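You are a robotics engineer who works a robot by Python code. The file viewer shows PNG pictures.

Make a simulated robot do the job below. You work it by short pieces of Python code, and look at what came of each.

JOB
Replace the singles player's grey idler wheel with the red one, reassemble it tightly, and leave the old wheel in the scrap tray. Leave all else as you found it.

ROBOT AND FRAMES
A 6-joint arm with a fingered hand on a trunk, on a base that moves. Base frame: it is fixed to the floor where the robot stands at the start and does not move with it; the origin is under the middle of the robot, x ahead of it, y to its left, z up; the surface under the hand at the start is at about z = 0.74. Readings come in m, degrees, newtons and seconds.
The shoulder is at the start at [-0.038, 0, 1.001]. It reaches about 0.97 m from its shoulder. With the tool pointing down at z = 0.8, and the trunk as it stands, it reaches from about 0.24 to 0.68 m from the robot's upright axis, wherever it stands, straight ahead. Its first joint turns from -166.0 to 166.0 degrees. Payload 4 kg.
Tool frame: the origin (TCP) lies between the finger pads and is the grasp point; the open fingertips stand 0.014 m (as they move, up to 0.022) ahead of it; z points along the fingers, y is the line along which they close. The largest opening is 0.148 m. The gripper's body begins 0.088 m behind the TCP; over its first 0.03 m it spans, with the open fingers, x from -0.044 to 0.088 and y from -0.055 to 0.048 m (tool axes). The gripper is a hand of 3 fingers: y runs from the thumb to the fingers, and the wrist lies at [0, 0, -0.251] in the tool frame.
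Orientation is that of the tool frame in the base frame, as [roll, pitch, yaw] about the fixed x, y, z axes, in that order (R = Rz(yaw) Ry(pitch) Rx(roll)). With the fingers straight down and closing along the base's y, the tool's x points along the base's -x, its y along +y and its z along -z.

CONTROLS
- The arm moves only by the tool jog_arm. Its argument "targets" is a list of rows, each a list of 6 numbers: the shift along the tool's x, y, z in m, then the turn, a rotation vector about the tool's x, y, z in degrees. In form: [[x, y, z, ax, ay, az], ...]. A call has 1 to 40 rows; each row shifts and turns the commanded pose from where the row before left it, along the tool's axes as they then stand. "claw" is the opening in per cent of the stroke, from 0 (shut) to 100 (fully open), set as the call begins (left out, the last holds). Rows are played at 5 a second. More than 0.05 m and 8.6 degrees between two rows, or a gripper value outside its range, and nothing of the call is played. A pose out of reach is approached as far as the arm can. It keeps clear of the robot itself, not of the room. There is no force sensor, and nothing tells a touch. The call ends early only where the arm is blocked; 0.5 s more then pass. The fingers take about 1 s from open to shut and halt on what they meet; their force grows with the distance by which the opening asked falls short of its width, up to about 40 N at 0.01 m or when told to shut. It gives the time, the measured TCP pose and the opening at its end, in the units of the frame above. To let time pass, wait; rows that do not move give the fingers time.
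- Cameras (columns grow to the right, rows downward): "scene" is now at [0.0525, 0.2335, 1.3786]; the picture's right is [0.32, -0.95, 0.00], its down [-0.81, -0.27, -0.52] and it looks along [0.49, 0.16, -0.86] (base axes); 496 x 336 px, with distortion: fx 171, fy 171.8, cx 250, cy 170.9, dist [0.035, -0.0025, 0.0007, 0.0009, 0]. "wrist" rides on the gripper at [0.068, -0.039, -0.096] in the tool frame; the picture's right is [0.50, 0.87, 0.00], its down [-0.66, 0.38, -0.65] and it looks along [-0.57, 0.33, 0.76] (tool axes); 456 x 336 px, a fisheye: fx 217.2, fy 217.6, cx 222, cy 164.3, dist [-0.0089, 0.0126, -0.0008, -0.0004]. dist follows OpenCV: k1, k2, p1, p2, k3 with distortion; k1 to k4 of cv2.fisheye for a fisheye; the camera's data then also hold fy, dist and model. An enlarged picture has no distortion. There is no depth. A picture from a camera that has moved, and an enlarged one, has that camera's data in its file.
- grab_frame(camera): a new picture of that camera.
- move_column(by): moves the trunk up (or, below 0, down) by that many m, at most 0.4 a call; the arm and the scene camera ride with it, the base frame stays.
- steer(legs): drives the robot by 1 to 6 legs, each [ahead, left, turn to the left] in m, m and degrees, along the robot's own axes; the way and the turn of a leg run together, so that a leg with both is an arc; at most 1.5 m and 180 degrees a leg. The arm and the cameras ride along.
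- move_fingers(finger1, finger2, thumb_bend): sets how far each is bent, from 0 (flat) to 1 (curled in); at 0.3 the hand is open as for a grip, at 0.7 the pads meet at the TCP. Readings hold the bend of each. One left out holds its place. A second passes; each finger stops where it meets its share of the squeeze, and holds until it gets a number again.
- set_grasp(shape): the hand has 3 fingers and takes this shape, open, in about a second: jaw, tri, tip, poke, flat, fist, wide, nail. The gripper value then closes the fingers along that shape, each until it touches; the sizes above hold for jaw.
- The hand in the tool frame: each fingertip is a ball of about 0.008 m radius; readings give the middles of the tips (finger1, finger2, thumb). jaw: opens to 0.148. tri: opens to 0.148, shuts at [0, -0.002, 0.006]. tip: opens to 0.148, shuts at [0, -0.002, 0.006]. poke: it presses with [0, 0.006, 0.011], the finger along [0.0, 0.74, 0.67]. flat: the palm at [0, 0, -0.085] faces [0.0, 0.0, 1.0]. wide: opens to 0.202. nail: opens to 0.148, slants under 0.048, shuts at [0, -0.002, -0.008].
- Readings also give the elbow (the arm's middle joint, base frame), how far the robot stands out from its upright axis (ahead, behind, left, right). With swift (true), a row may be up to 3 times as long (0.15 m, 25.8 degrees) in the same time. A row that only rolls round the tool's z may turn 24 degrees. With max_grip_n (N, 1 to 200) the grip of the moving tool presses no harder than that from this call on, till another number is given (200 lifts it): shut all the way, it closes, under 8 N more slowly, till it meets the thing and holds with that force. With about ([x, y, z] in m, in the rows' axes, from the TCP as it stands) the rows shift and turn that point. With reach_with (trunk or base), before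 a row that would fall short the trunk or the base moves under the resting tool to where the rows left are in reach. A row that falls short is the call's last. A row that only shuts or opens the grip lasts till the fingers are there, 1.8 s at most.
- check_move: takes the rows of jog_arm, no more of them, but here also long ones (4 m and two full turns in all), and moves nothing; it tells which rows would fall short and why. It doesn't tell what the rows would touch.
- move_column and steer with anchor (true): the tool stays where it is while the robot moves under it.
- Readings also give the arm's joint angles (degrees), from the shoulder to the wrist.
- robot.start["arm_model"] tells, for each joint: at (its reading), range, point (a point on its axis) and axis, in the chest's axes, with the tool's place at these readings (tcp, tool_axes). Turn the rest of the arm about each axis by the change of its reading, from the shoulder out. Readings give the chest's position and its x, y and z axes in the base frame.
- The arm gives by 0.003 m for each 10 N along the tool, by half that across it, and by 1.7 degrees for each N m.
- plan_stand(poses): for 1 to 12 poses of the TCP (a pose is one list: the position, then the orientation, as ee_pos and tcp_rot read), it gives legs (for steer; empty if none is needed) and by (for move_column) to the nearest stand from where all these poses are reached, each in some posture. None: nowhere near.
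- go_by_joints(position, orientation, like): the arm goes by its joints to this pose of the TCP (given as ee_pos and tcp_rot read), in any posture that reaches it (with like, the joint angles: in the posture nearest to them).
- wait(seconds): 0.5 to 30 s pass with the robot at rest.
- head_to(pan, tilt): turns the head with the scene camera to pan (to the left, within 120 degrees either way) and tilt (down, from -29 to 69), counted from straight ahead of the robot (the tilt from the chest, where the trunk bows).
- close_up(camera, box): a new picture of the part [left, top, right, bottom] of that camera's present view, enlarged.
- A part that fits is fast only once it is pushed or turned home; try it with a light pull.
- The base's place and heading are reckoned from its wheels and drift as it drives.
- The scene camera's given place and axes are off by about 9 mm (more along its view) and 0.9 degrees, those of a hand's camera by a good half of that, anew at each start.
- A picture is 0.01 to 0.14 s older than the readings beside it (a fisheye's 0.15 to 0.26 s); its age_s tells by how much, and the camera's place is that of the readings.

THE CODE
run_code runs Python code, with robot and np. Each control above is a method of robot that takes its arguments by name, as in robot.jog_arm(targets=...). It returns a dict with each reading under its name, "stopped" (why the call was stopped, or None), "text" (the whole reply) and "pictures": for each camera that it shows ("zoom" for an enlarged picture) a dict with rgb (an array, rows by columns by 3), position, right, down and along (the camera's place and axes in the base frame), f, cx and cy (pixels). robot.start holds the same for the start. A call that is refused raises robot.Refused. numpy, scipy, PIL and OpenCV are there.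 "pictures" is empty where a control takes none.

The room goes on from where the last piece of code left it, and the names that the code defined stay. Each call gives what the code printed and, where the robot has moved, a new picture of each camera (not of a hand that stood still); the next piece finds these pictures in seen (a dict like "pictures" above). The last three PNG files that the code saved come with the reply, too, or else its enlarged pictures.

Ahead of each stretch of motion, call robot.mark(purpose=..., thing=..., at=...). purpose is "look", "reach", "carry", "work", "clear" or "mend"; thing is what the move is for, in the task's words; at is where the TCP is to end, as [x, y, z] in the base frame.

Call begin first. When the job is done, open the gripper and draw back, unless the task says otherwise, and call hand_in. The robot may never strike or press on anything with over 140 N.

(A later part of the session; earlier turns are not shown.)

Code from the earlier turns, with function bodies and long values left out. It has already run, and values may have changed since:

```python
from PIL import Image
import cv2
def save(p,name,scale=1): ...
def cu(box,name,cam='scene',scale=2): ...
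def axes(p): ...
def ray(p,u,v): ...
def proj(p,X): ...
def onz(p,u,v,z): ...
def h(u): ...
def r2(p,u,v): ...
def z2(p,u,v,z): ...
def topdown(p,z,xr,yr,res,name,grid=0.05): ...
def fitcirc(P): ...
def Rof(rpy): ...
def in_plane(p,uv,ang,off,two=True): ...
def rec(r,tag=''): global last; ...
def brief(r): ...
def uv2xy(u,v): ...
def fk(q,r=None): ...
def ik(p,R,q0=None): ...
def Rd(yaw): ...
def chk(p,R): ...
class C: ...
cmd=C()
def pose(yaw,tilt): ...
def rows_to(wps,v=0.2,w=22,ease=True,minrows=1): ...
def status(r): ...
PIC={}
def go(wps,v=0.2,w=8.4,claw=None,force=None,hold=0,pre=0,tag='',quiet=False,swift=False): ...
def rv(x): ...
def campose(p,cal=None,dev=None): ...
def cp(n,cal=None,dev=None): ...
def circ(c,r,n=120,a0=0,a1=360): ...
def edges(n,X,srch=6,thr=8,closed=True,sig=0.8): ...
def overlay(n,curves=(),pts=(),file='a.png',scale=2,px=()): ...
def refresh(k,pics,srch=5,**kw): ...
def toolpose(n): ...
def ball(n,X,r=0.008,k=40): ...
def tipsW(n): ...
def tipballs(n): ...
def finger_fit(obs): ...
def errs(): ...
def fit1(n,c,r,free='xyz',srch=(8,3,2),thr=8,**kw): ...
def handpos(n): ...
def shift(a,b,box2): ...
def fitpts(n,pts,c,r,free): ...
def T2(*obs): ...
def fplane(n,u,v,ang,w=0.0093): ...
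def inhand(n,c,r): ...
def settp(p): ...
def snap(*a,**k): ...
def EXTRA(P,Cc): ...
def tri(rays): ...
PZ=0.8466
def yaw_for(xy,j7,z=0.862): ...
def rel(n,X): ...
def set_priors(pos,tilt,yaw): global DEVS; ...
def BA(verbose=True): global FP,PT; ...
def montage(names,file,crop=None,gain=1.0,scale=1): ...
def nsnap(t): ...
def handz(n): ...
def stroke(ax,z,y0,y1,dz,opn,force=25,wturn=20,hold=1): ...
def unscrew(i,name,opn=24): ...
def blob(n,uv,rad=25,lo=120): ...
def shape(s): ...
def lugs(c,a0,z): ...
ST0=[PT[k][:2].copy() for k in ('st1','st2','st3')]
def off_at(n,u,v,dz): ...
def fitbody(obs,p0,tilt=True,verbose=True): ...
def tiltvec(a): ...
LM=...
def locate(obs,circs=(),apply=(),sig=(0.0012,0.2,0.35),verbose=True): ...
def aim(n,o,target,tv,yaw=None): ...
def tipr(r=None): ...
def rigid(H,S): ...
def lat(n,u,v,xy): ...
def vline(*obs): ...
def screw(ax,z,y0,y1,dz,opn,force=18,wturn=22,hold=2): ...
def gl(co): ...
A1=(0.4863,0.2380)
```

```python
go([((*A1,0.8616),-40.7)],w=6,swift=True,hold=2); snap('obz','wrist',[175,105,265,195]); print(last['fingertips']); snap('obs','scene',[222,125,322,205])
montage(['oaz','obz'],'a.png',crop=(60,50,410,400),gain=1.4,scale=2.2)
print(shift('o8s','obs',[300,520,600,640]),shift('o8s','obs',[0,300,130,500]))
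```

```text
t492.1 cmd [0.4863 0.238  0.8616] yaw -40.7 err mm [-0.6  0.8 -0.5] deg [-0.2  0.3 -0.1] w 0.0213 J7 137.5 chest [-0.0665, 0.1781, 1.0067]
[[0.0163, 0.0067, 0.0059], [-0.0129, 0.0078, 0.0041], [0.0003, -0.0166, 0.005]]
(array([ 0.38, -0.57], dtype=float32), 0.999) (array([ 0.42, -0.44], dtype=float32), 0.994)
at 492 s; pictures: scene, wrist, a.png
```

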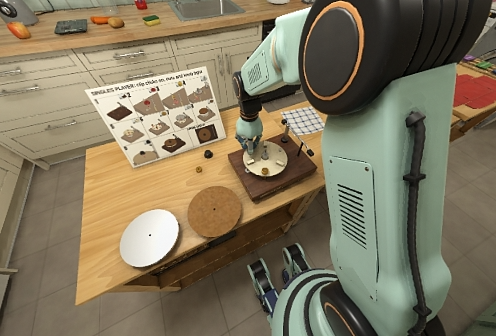

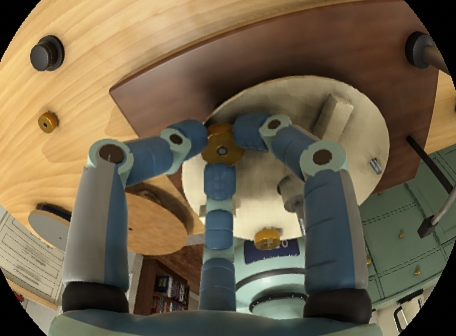

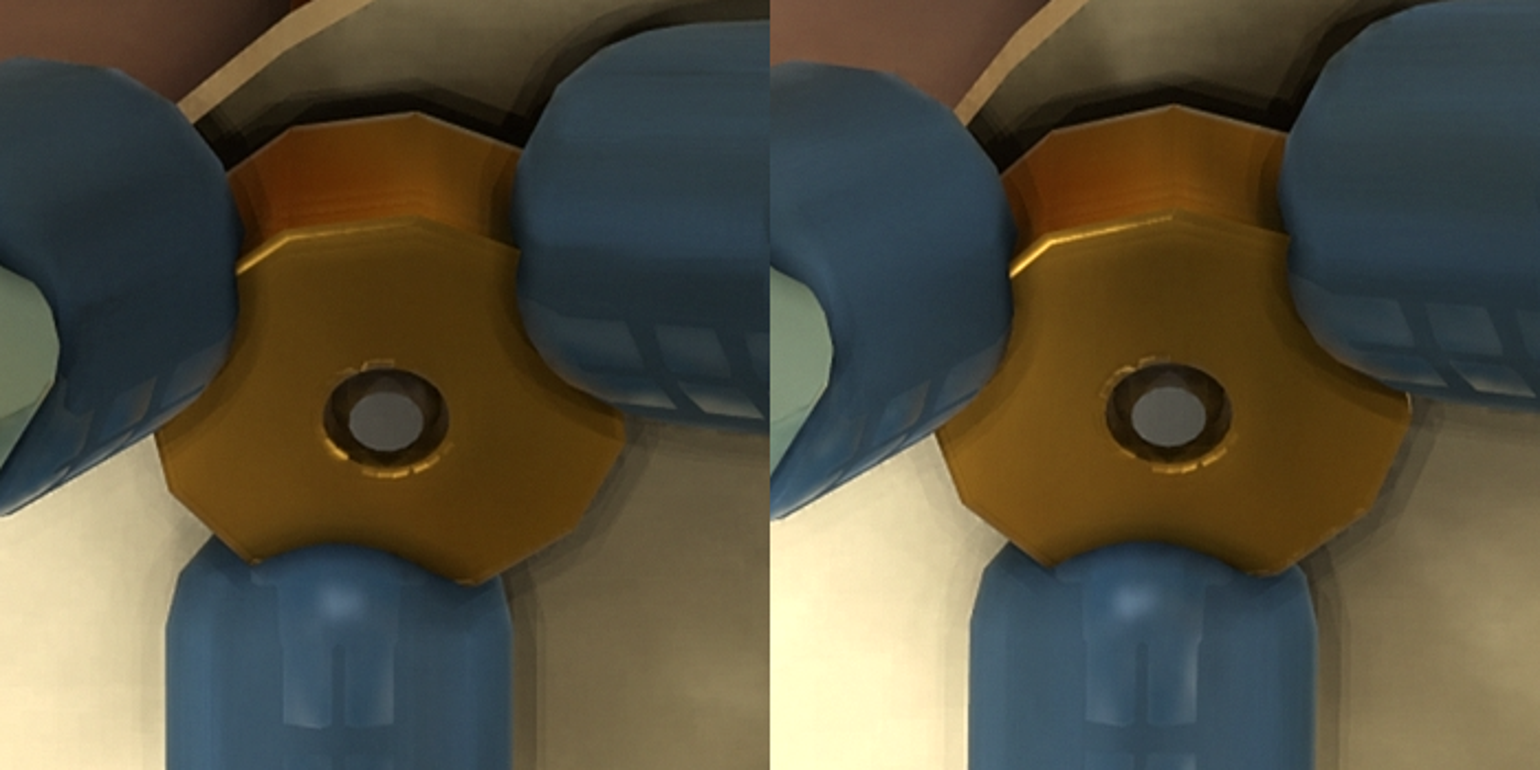

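```python
def tipdepth(n,guess,show=None):
    """z of nut top above the stud tip (mm), from the lower edge of the tip flat and the bore's rim"""
    q=cp(n); im=q['rgb'].astype(float); u0,v0=guess
    S=8; crop=cv2.resize(q['rgb'][int(v0)-40:int(v0)+40,int(u0)-40:int(u0)+40],None,fx=S,fy=S,interpolation=cv2.INTER_CUBIC).astype(float)
    R_,G_,B_=crop[...,0],crop[...,1],crop[...,2]
    tip=(B_/(R_+1)>0.72)&(B_>0.55*np.percentile(B_[200:440,200:440],92))
    nl,lab,stt,cen=cv2.connectedComponentsWithStats(tip.astype(np.uint8)); k=1+np.argmin(np.linalg.norm(cen[1:]-320,axis=1)+1e4*(stt[1:,4]<5000))
    ys,xs=np.nonzero(lab==k); xc=(xs.min()+xs.max())/2
    col=slice(int(xc)-24,int(xc)+24); pb=B_[:,col].mean(1); g=np.gradient(cv2.GaussianBlur(pb[:,None],(1,15),3)[:,0]); yb=ys.max(); yt=yb-20+np.argmin(g[yb-20:yb+20])
    # bore: widest dark extent left/right -> centre row from the left and right rims
    L=crop.sum(2); 
    return crop,xc,yt
names=['a1z','a2z','a3z','a4z','a5z','m5z','m6z','m7z','m8z','n2z','n4z','n8z']
gs={'a1z':(233,248),'a2z':(232,248),'a3z':(235,244),'a4z':(224,251),'a5z':(223,240),'m5z':(245,253),'m6z':(235,255),'m7z':(217,252),'m8z':(220,263),'n2z':(223,241),'n4z':(219,240),'n8z':(224,250)}
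tiles=[]
for n in names:
    u0,v0=gs[n]; c_=cv2.resize(PIC[n]['rgb'][v0-36:v0+36,u0-36:u0+36],None,fx=4,fy=4,interpolation=cv2.INTER_CUBIC).astype(float); c_=np.clip(c_*200/np.percentile(c_,98),0,255).astype(np.uint8)
    cv2.putText(c_,n,(5,20),0,0.6,(255,255,255),1); tiles.append(c_)
Image.fromarray(np.vstack([np.hstack(tiles[:6]),np.hstack(tiles[6:])])).save('a.png')
```

```text
at 492 s; pictures: a.png
```

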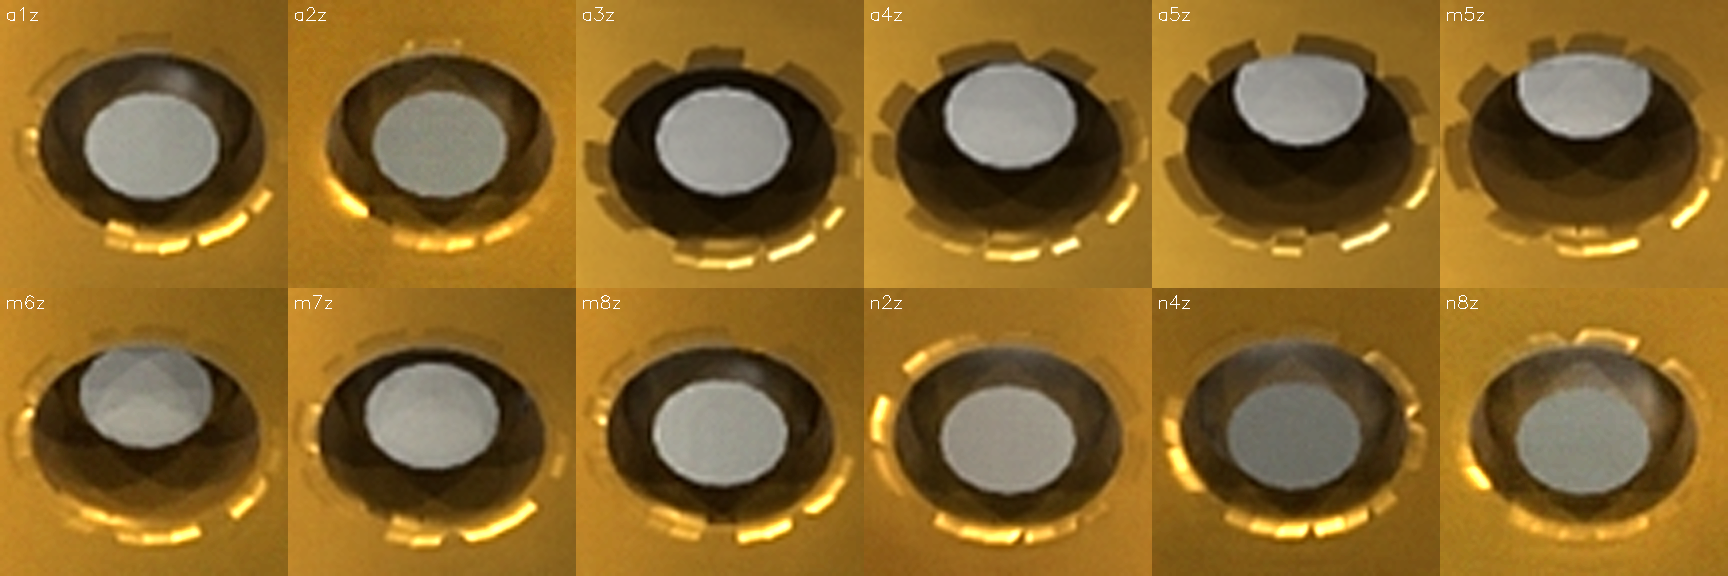

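```python
robot.mark(purpose='clear',thing='second nut',at=[*A1,0.895])
go([((*A1,0.895),-40.7)],v=0.09,claw=25,force=12,pre=3,quiet=True)
robot.mark(purpose='reach',thing='third nut',at=[0.5057,0.457,0.7745])
go([((0.497,0.35,0.90),80),((0.5043,0.4590,0.84),219),((0.5043,0.4590,0.803),219),((0.5043,0.4590,0.793),219)],v=[0.2,0.2,0.1,0.035],w=20,swift=True,claw=25,hold=3)
snap('p1z','wrist',[170,85,270,185],'p1z.png')
```

```text
t499.1 cmd [0.5043 0.459  0.793 ] yaw 219.0 err mm [ 2.5 -0.3 -1.5] deg [ 0.1  0.2 -0.2] w 0.0374 J7 -98.5 chest [-0.0662, 0.1777, 1.0067]
at 499 s; pictures: scene, wrist, p1z.png
```

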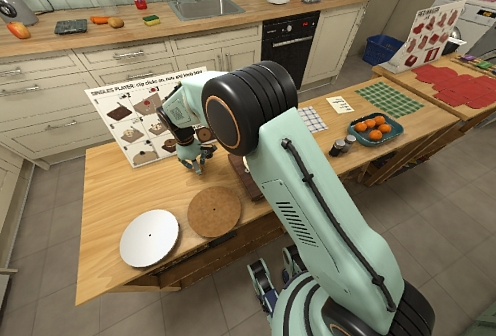

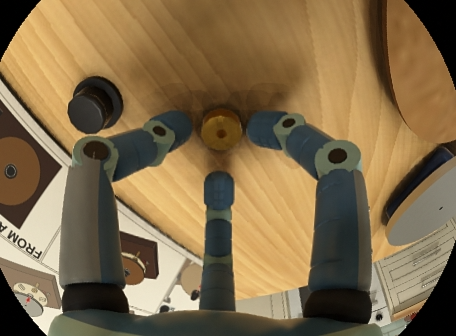

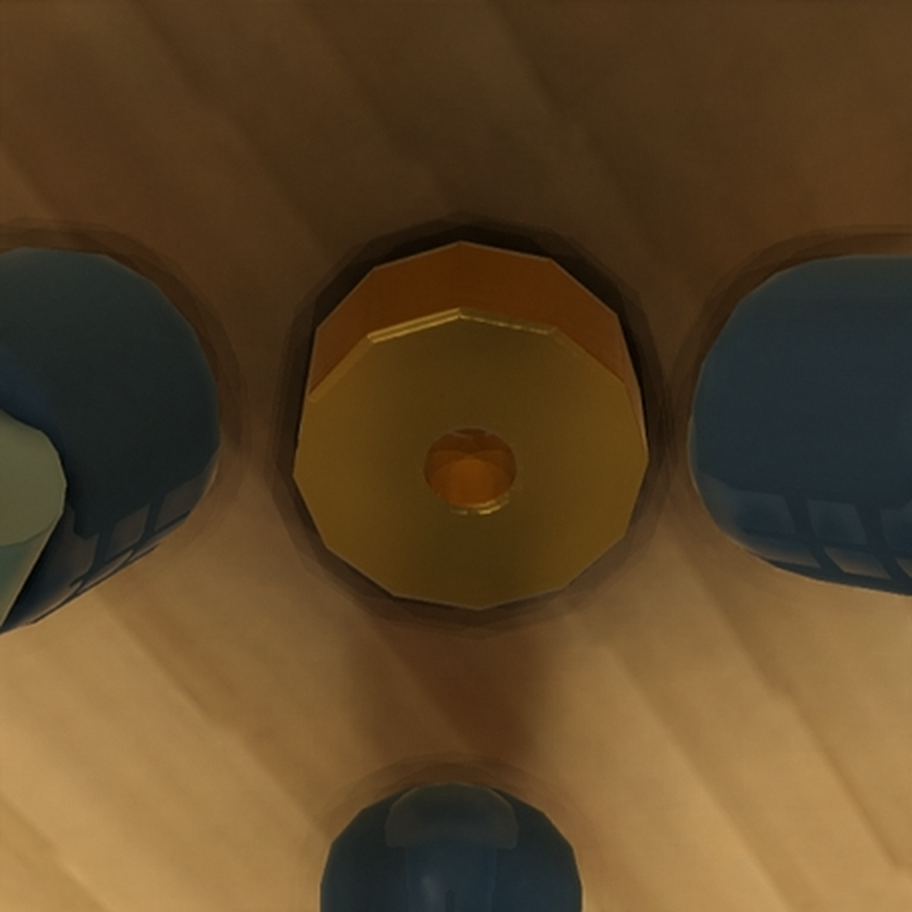

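```python
p=toolpose('p1z')[0]
tcc=[(293,473),(308,397),(368,334),(461,309),(556,328),(622,381),(648,457),(628,533),(569,586),(480,609),(391,596),(322,545)]
x,res=fitpts('p1z',tcc,[p[0],p[1],0.7727],0.0133,'xyz'); print(p,x,res)
d=x[:2]-p[:2]+[0,0.0006]; xy=cmd.p[:2]+d+[0.0005,0.0008]; print(d,xy)
go([((*xy,0.785),236.3),((*xy,0.7752),236.3)],v=[0.03,0.025],hold=2)
snap('p2z','wrist',[175,105,265,195],'p2z.png')
```

```text
[0.5065 0.4582 0.7907] [0.505  0.457  0.7734 0.0133] [-0.05 -0.04  0.08 -0.03 -0.04  0.   -0.02  0.11  0.01 -0.18  0.08  0.07]
[-0.0015 -0.0006] [0.5033 0.4592]
t500.6 cmd [0.5033 0.4592 0.7752] yaw 236.3 err mm [ 1.7 -1.9  0.1] deg [-0.1  0.2 -0.1] w 0.0374 J7 -115.8 chest [-0.0663, 0.1776, 1.0067]
at 501 s; pictures: scene, wrist, p2z.png
```

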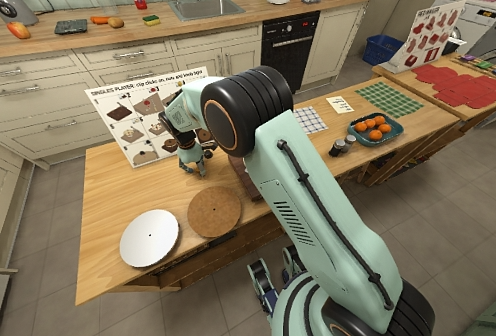

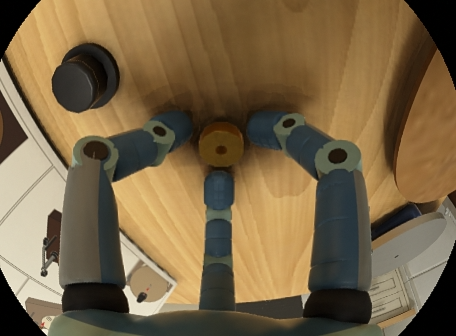

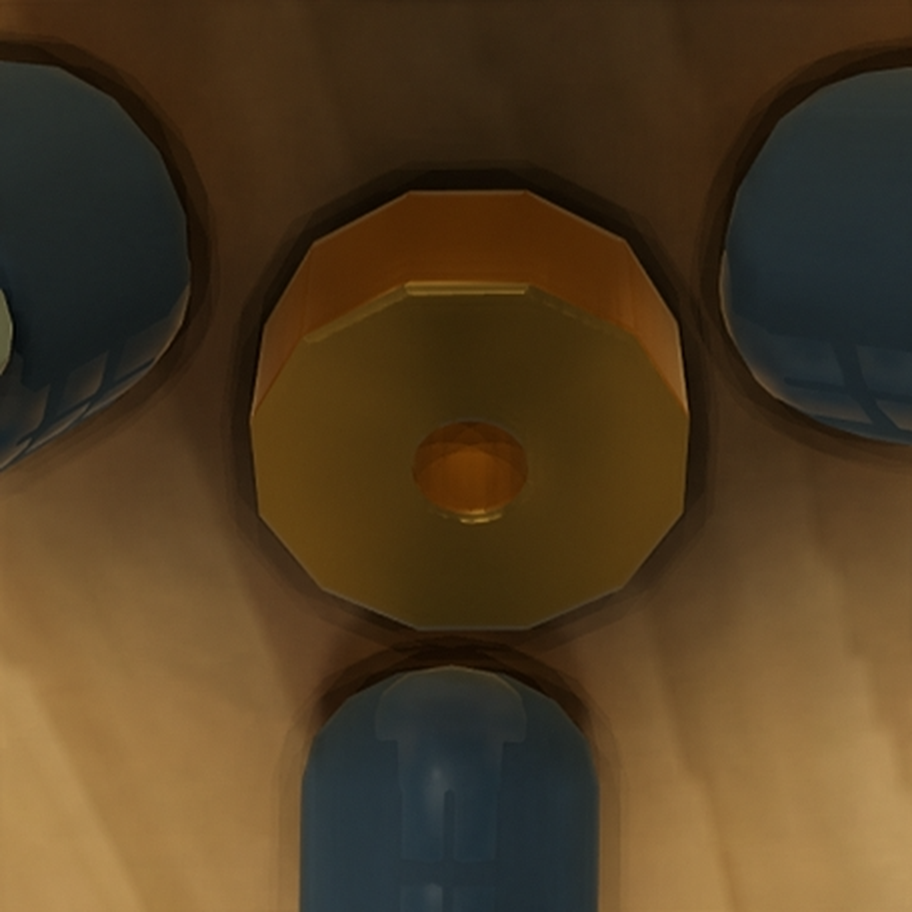

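```python
go([((0.5027,0.4577,0.7750),236.3)],claw=0,force=12,hold=5)
rr=np.linalg.norm(np.array(last['fingertips'])[:,:2],axis=1); print(rr)
assert rr.min()>0.0145 and rr.max()<0.0215
robot.mark(purpose='carry',thing='third nut',at=[*ST0[2],0.864])
go([((0.5027,0.4577,0.79),236.3),((0.497,0.42,0.875),238),((0.478,0.30,0.921),241),((0.4476,0.1225,0.921),245),((0.4476,0.1225,0.895),245),((0.4476,0.1225,0.884),245)],v=[0.06,0.17,0.2,0.2,0.08,0.028],hold=3)
snap('p4z','wrist',[175,90,265,180]); snap('p4s','scene',[262,138,290,166]); snap('p4l','wrist',[130,90,330,290],'p4l.png')
Image.fromarray(np.hstack([PIC['p4z']['rgb'][125:456],PIC['p4s']['rgb']])).resize((2*(456+496),662),Image.BICUBIC).save('a.png')
```

```text
t501.9 cmd [0.5027 0.4577 0.775 ] yaw 236.3 err mm [ 1.9 -1.4  0.3] deg [-0.1  0.2 -0.1] w 0.0212 J7 -115.9 chest [-0.0663, 0.1776, 1.0067]
[0.0182 0.0197 0.0177]
t506.2 cmd [0.4476 0.1225 0.884 ] yaw 245.0 err mm [ 0.8 -1.9 -0.5] deg [-0.1  0.  -0.3] w 0.0204 J7 -164.3 chest [-0.0662, 0.1776, 1.0067]
at 506 s; pictures: scene, wrist, p4l.png, a.png
```

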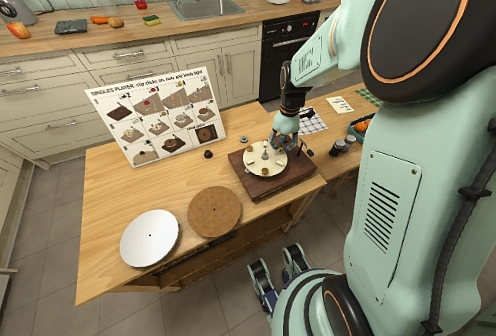

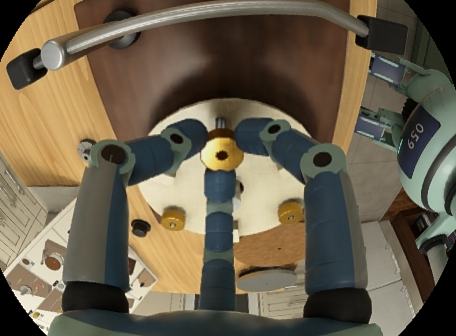

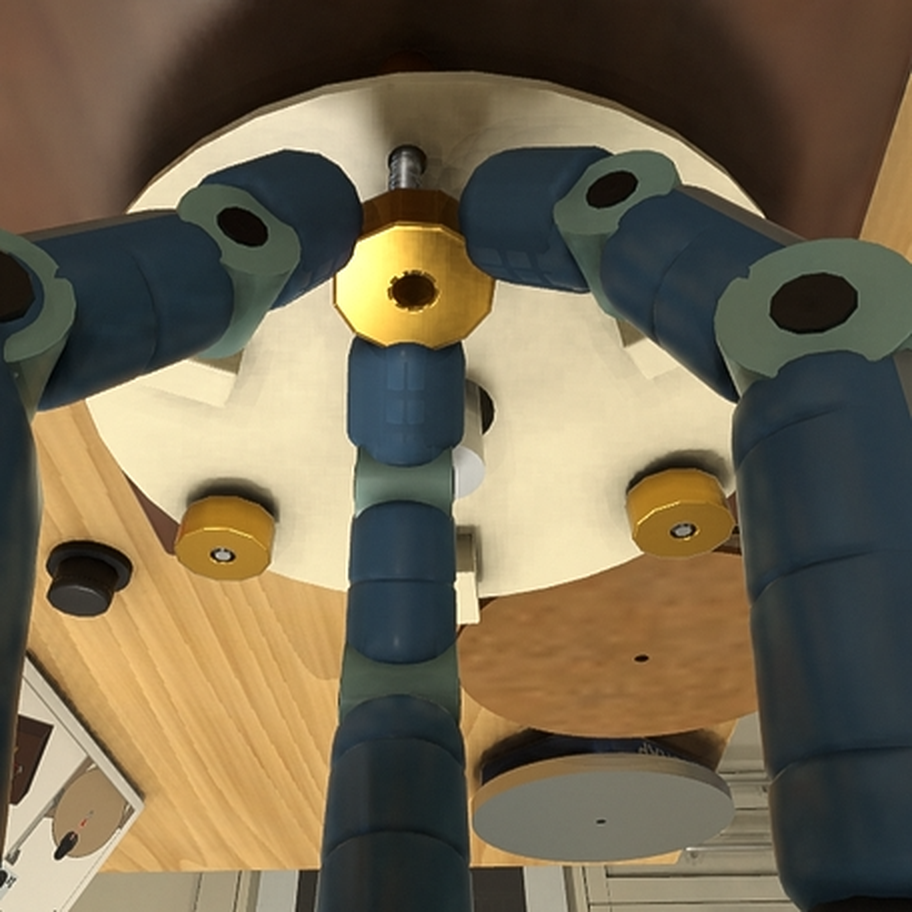

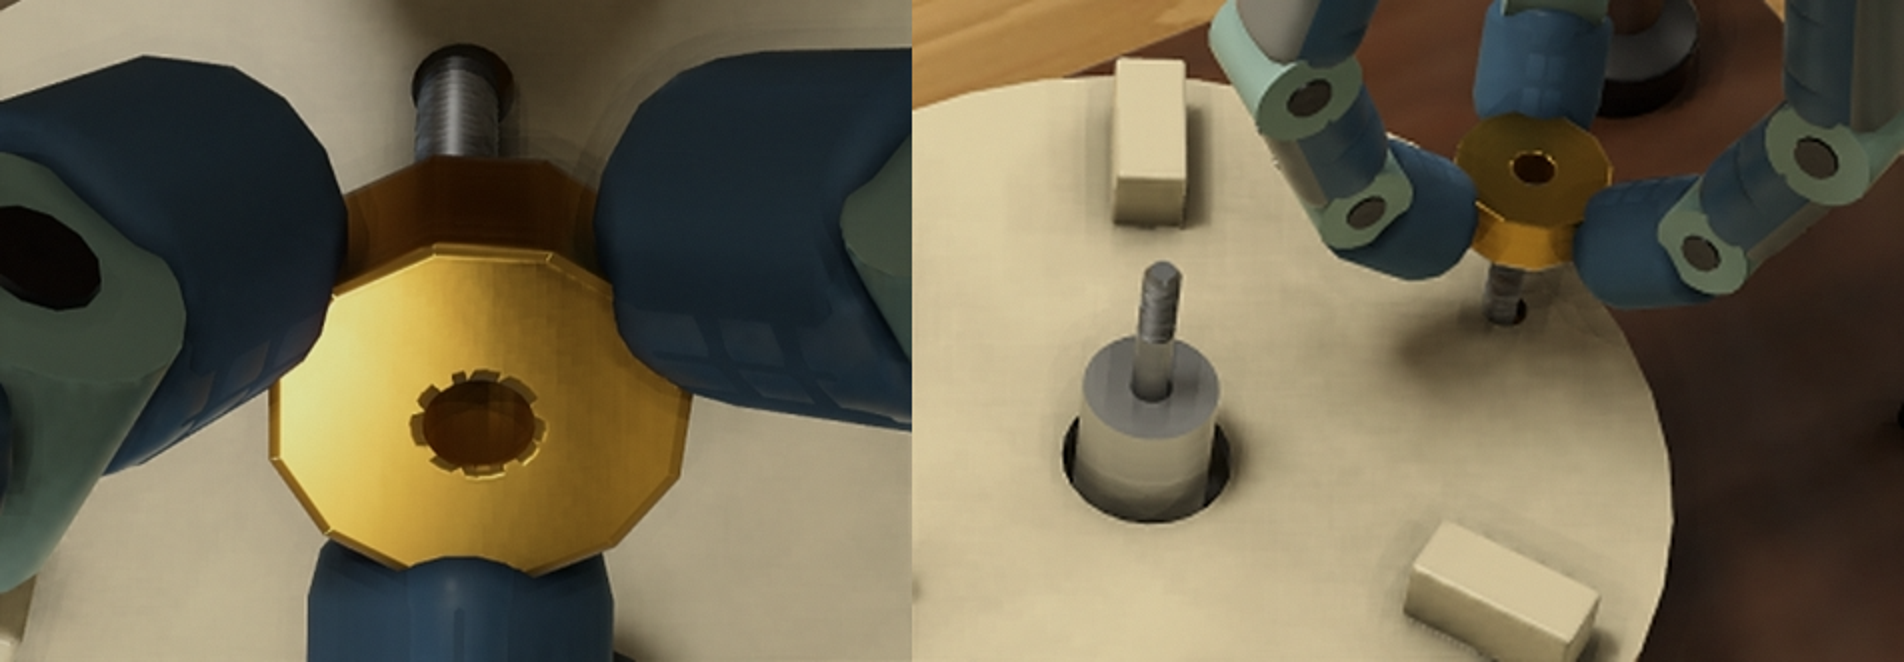

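```python
dv=locate([('p4l',LM['st2'],223,555),('p4l',LM['st1'],683,531),('p4z',np.r_[ST0[2],PZ],458,345)])
st=vline(('p4z',457,400),('p4s',1505-912,280)); nt=vline(('p4z',479,673),('p4s',1532-912,169))
print('stud',st,ST0[2],'nut',nt,(st-nt)*1e3, T2(('p4z',479,673),('p4s',1532-912,169)), toolpose('p4z')[0])
d=st-nt; assert np.abs(d).max()<0.003
xy=cmd.p[:2]+d
go([((*xy,0.8765),245)],v=0.015,hold=3)
snap('p5z','wrist',[175,90,265,180]); snap('p5s','scene',[262,138,290,166])
Image.fromarray(np.hstack([PIC['p5z']['rgb'][125:456],PIC['p5s']['rgb']])).resize((2*(456+496),662),Image.BICUBIC).save('a.png')
```

```text
dev mm [ 0.45 -0.2  -0.26] deg [-0.37 -0.2  -0.29] res 2.2
stud [0.4483 0.1211] [0.4483 0.1211] nut [0.4464 0.1218] [ 1.8871 -0.7297] (array([0.4462, 0.1222, 0.8834]), array([0.23, 0.23])) [0.448  0.1215 0.8819]
t507.5 cmd [0.4495 0.1218 0.8765] yaw 245.0 err mm [-0.1 -1.  -1.9] deg [-0.1  0.  -0.3] w 0.0204 J7 -164.4 chest [-0.0662, 0.1776, 1.0067]
at 508 s; pictures: scene, wrist, a.png
```

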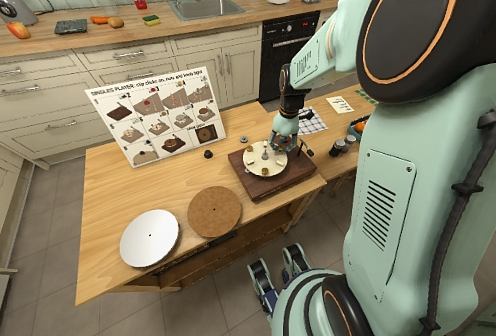

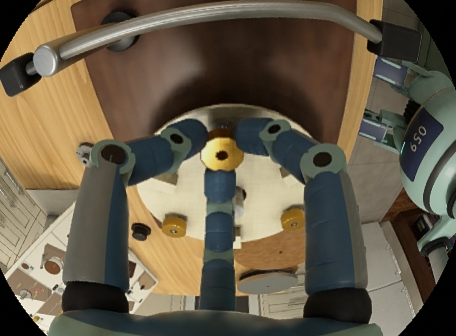

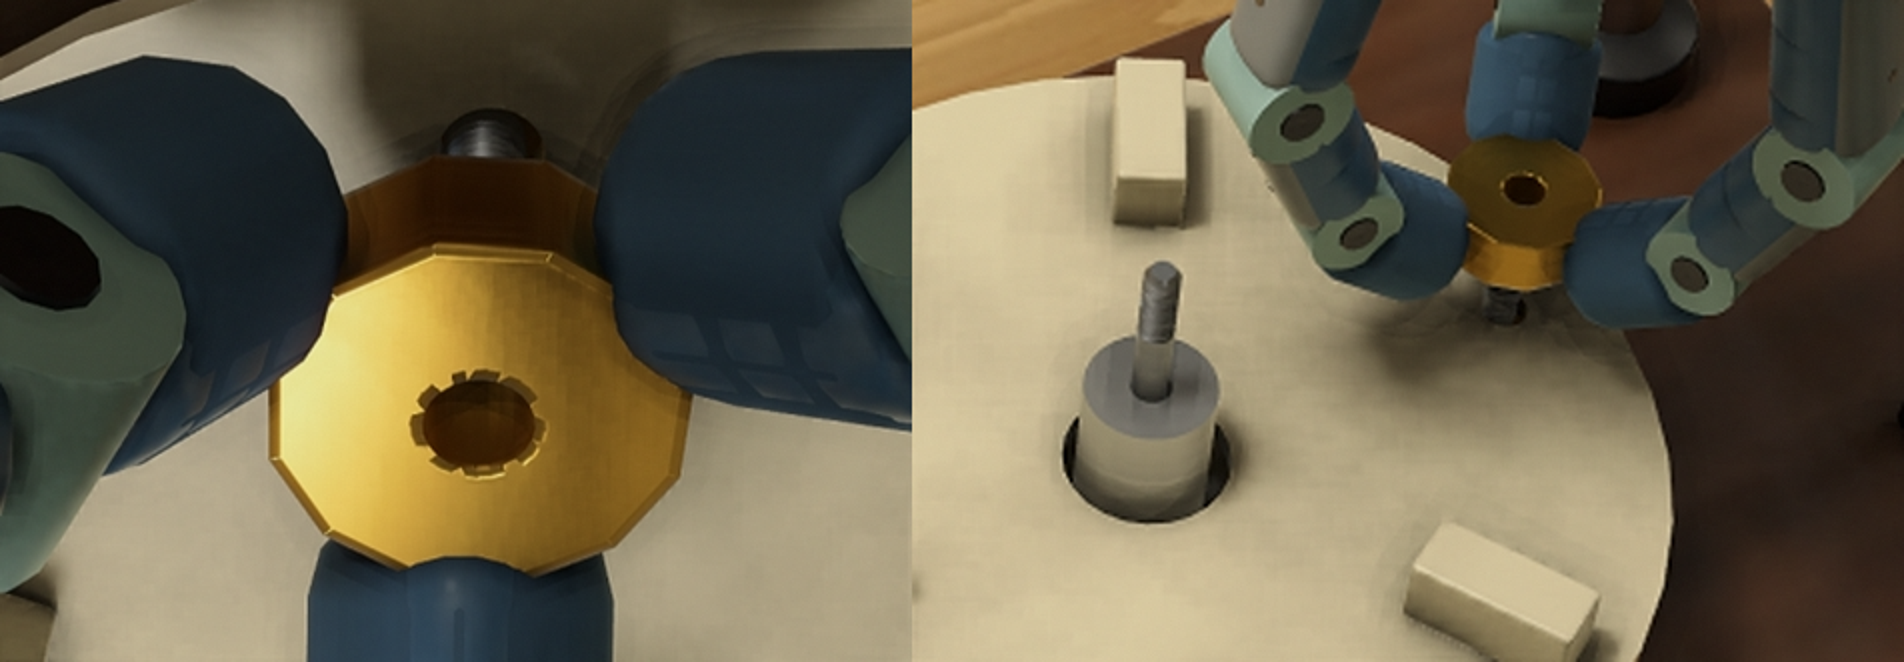

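```python
st=vline(('p5z',485.5,395),('p5s',1502-912,300)); nt=vline(('p5z',479,673),('p5s',1524-912,188)); d=st-nt; print(d*1e3)
xy=cmd.p[:2]+np.clip(d,-0.001,0.001)
go([((*xy,0.874),245),((*xy,0.8615),245)],v=[0.01,0.014],hold=2)
snap('p6z','wrist',[175,105,265,195]); print(last['fingertips'])
montage(['m5z','p6z'],'a.png',crop=(110,90,360,350),gain=1.2,scale=1.9)
```

```text
[-0.2533 -0.4207]
t509.4 cmd [0.4492 0.1213 0.8615] yaw 245.0 err mm [ 0.8 -0.9  0.5] deg [-0.1 -0.  -0.2] w 0.0205 J7 -164.6 chest [-0.0664, 0.1778, 1.0067]
[[0.0156, 0.0104, 0.0056], [-0.0161, 0.0102, 0.0055], [0.0003, -0.016, 0.005]]
at 509 s; pictures: scene, wrist, a.png
```

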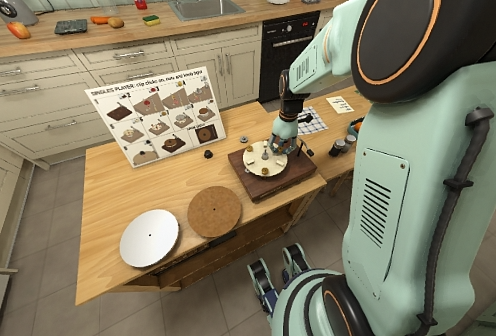

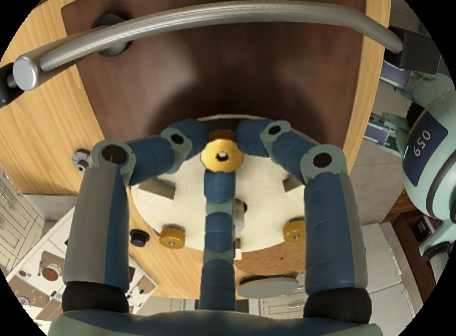

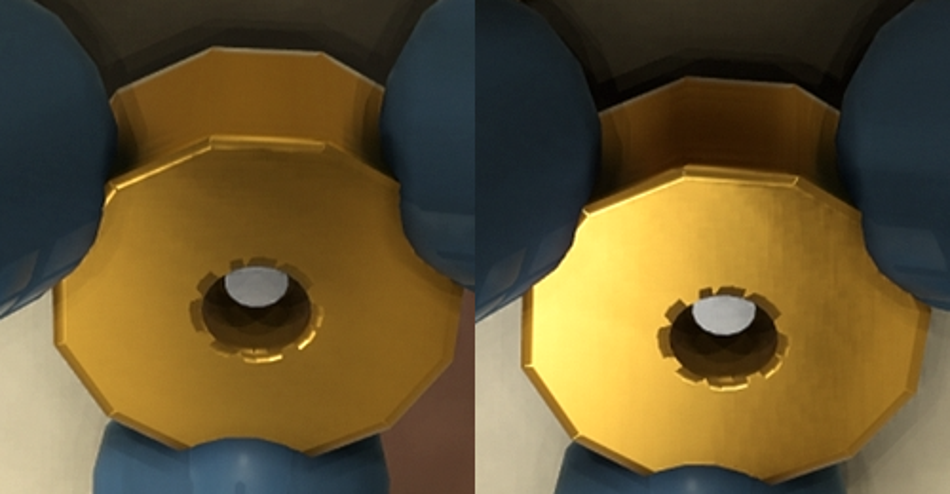

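```python
robot.mark(purpose='work',thing='third nut: screw on',at=[*ST0[2],0.8605])
A2=(0.4478,0.1216)
go([((0.4483,0.1215,0.8607),185),((*A2,0.8598),-85)],w=21,swift=True,hold=2)
snap('p7z','wrist',[175,105,265,195]); print(last['fingertips'])
montage(['m6z','p7z'],'a.png',crop=(110,90,360,350),gain=1.3,scale=1.9)
```

```text
t513.1 cmd [0.4478 0.1216 0.8598] yaw -85.0 err mm [ 1.7 -0.9  0.8] deg [ 0.  -0.  -0.2] w 0.0208 J7 165.2 chest [-0.0664, 0.1778, 1.0067]
[[0.0147, 0.0096, 0.0055], [-0.0159, 0.0092, 0.0057], [-0.0004, -0.0168, 0.0051]]
at 513 s; pictures: scene, wrist, a.png
```

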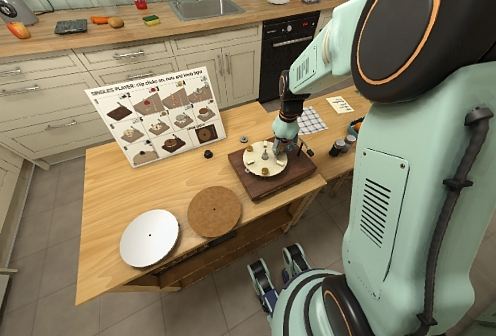

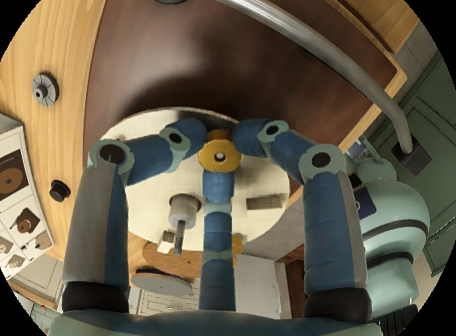

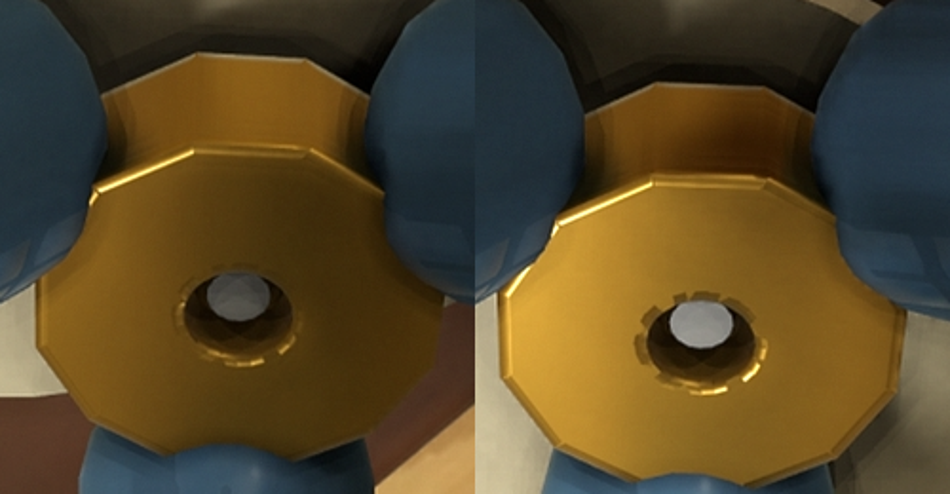

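```python
A2=(0.4475,0.1218)
screw(A2,0.8628,245,-85,-0.0012,23,force=16,hold=0)
screw(A2,0.8622,245,-85,-0.0010,23,force=18); snap('p8z','wrist',[175,105,265,195]); snap('p8s','scene',[222,125,322,205])
montage(['m8z','p8z'],'a.png',crop=(110,90,360,350),gain=1.3,scale=1.9)
```

```text
grip [0.448, 0.1203, 0.859] [0.0177 0.0195 0.0173]
t521.5 cmd [0.4475 0.1218 0.8616] yaw -85.0 err mm [ 2.4 -1.2 -2.2] deg [ 0.2  0.  -0.5] w 0.0215 J7 165.5 chest [-0.0661, 0.1779, 1.0067]
grip [0.4485, 0.1204, 0.8603] [0.0168 0.02   0.0167]
t530.8 cmd [0.4475 0.1218 0.8612] yaw -85.0 err mm [ 2.  -2.1 -1.5] deg [ 0.2  0.2 -0.3] w 0.0207 J7 165.2 chest [-0.0663, 0.1776, 1.0067]
at 531 s; pictures: scene, wrist, a.png
```

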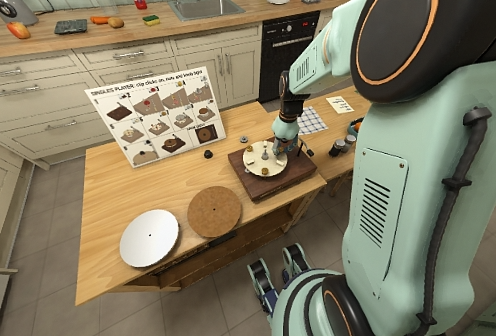

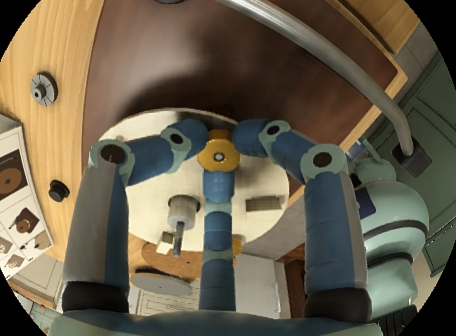

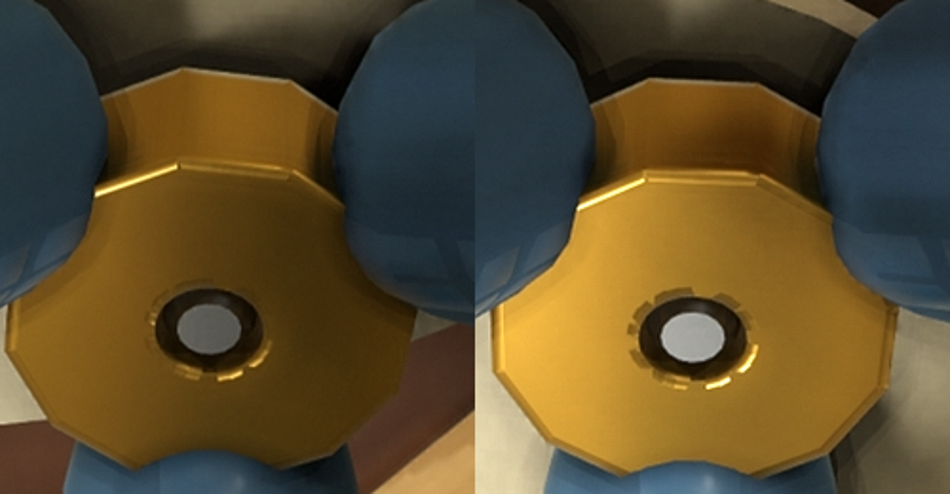

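```python
robot.mark(purpose='work',thing='third nut: tighten',at=[*ST0[2],0.8605])
screw(A2,0.8630,123,-32,-0.0004,23,force=28,wturn=16); snap('p9z','wrist',[175,105,265,195]); print(last['fingertips'])
go([((*A2,0.8626),-49)],w=6,swift=True,hold=2); snap('paz','wrist',[175,105,265,195]); print(last['fingertips']); snap('pas','scene',[222,125,322,205])
montage(['p9z','paz'],'a.png',crop=(60,50,410,400),gain=1.3,scale=2.2)
print(shift('p8s','pas',[300,520,600,640]),shift('p8s','pas',[0,300,130,500]))
```

```text
grip [0.4474, 0.1191, 0.8583] [0.0188 0.0153 0.0156]
t537.6 cmd [0.4475 0.1218 0.8626] yaw -32.0 err mm [-1.1  1.3 -3.5] deg [0.6 0.1 0.2] w 0.0216 J7 111.5 chest [-0.0649, 0.1782, 1.007]
[[0.0191, 0.0073, 0.0054], [-0.01, 0.009, 0.0044], [-0.0003, -0.0166, 0.0052]]
t539.1 cmd [0.4475 0.1218 0.8626] yaw -49.0 err mm [ 0.3  1.8 -3. ] deg [0.1 0.1 0.2] w 0.0216 J7 128.8 chest [-0.0647, 0.1783, 1.007]
[[0.0172, 0.0086, 0.0044], [-0.0132, 0.0083, 0.0053], [-0.0003, -0.0162, 0.0046]]
(array([ 0.77, -0.24], dtype=float32), 0.999) (array([ 0.6 , -0.25], dtype=float32), 0.996)
at 539 s; pictures: scene, wrist, a.png
```

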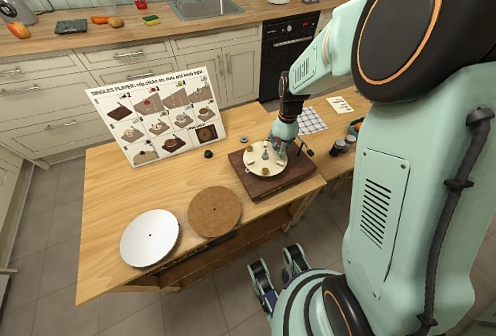

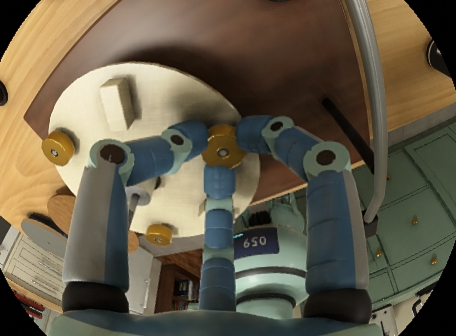

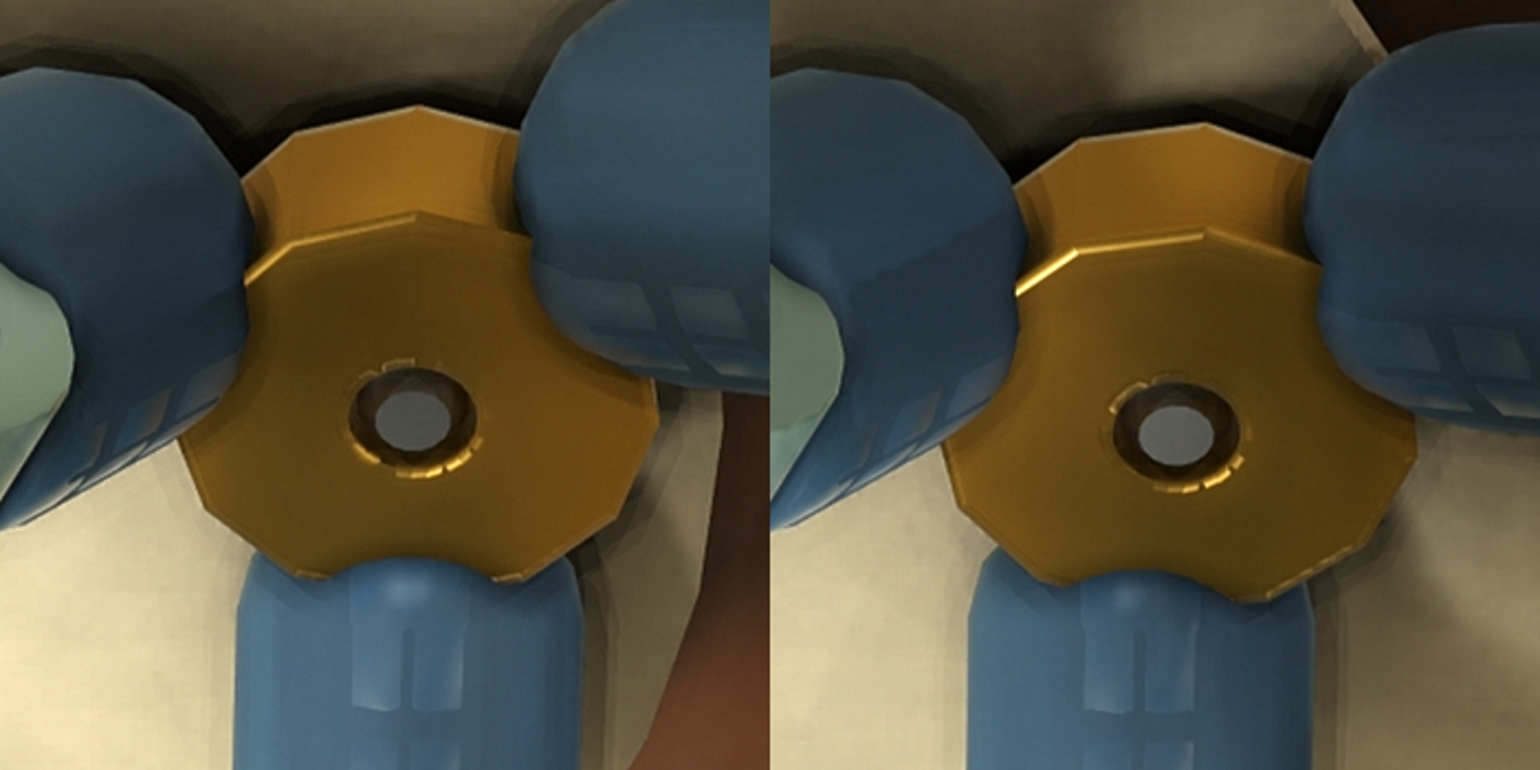

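```python
go([((*A2,0.8624),-64)],w=6,swift=True,hold=2); snap('pbz','wrist',[175,105,265,195]); print(last['fingertips']); snap('pbs','scene',[222,125,322,205])
montage(['paz','pbz'],'a.png',crop=(60,50,410,400),gain=1.3,scale=2.2)
print(shift('p8s','pbs',[300,520,600,640]),shift('p8s','pbs',[0,300,130,500]))
```

```text
t540.6 cmd [0.4475 0.1218 0.8624] yaw -64.0 err mm [ 1.   2.4 -3.3] deg [0.3 0.3 0.5] w 0.0214 J7 143.4 chest [-0.0646, 0.1785, 1.007]
[[0.0173, 0.0078, 0.0051], [-0.012, 0.0085, 0.0048], [-0.0003, -0.0162, 0.0046]]
(array([ 1.04, -0.26], dtype=float32), 0.999) (array([ 0.74, -0.27], dtype=float32), 0.996)
at 541 s; pictures: scene, wrist, a.png
```

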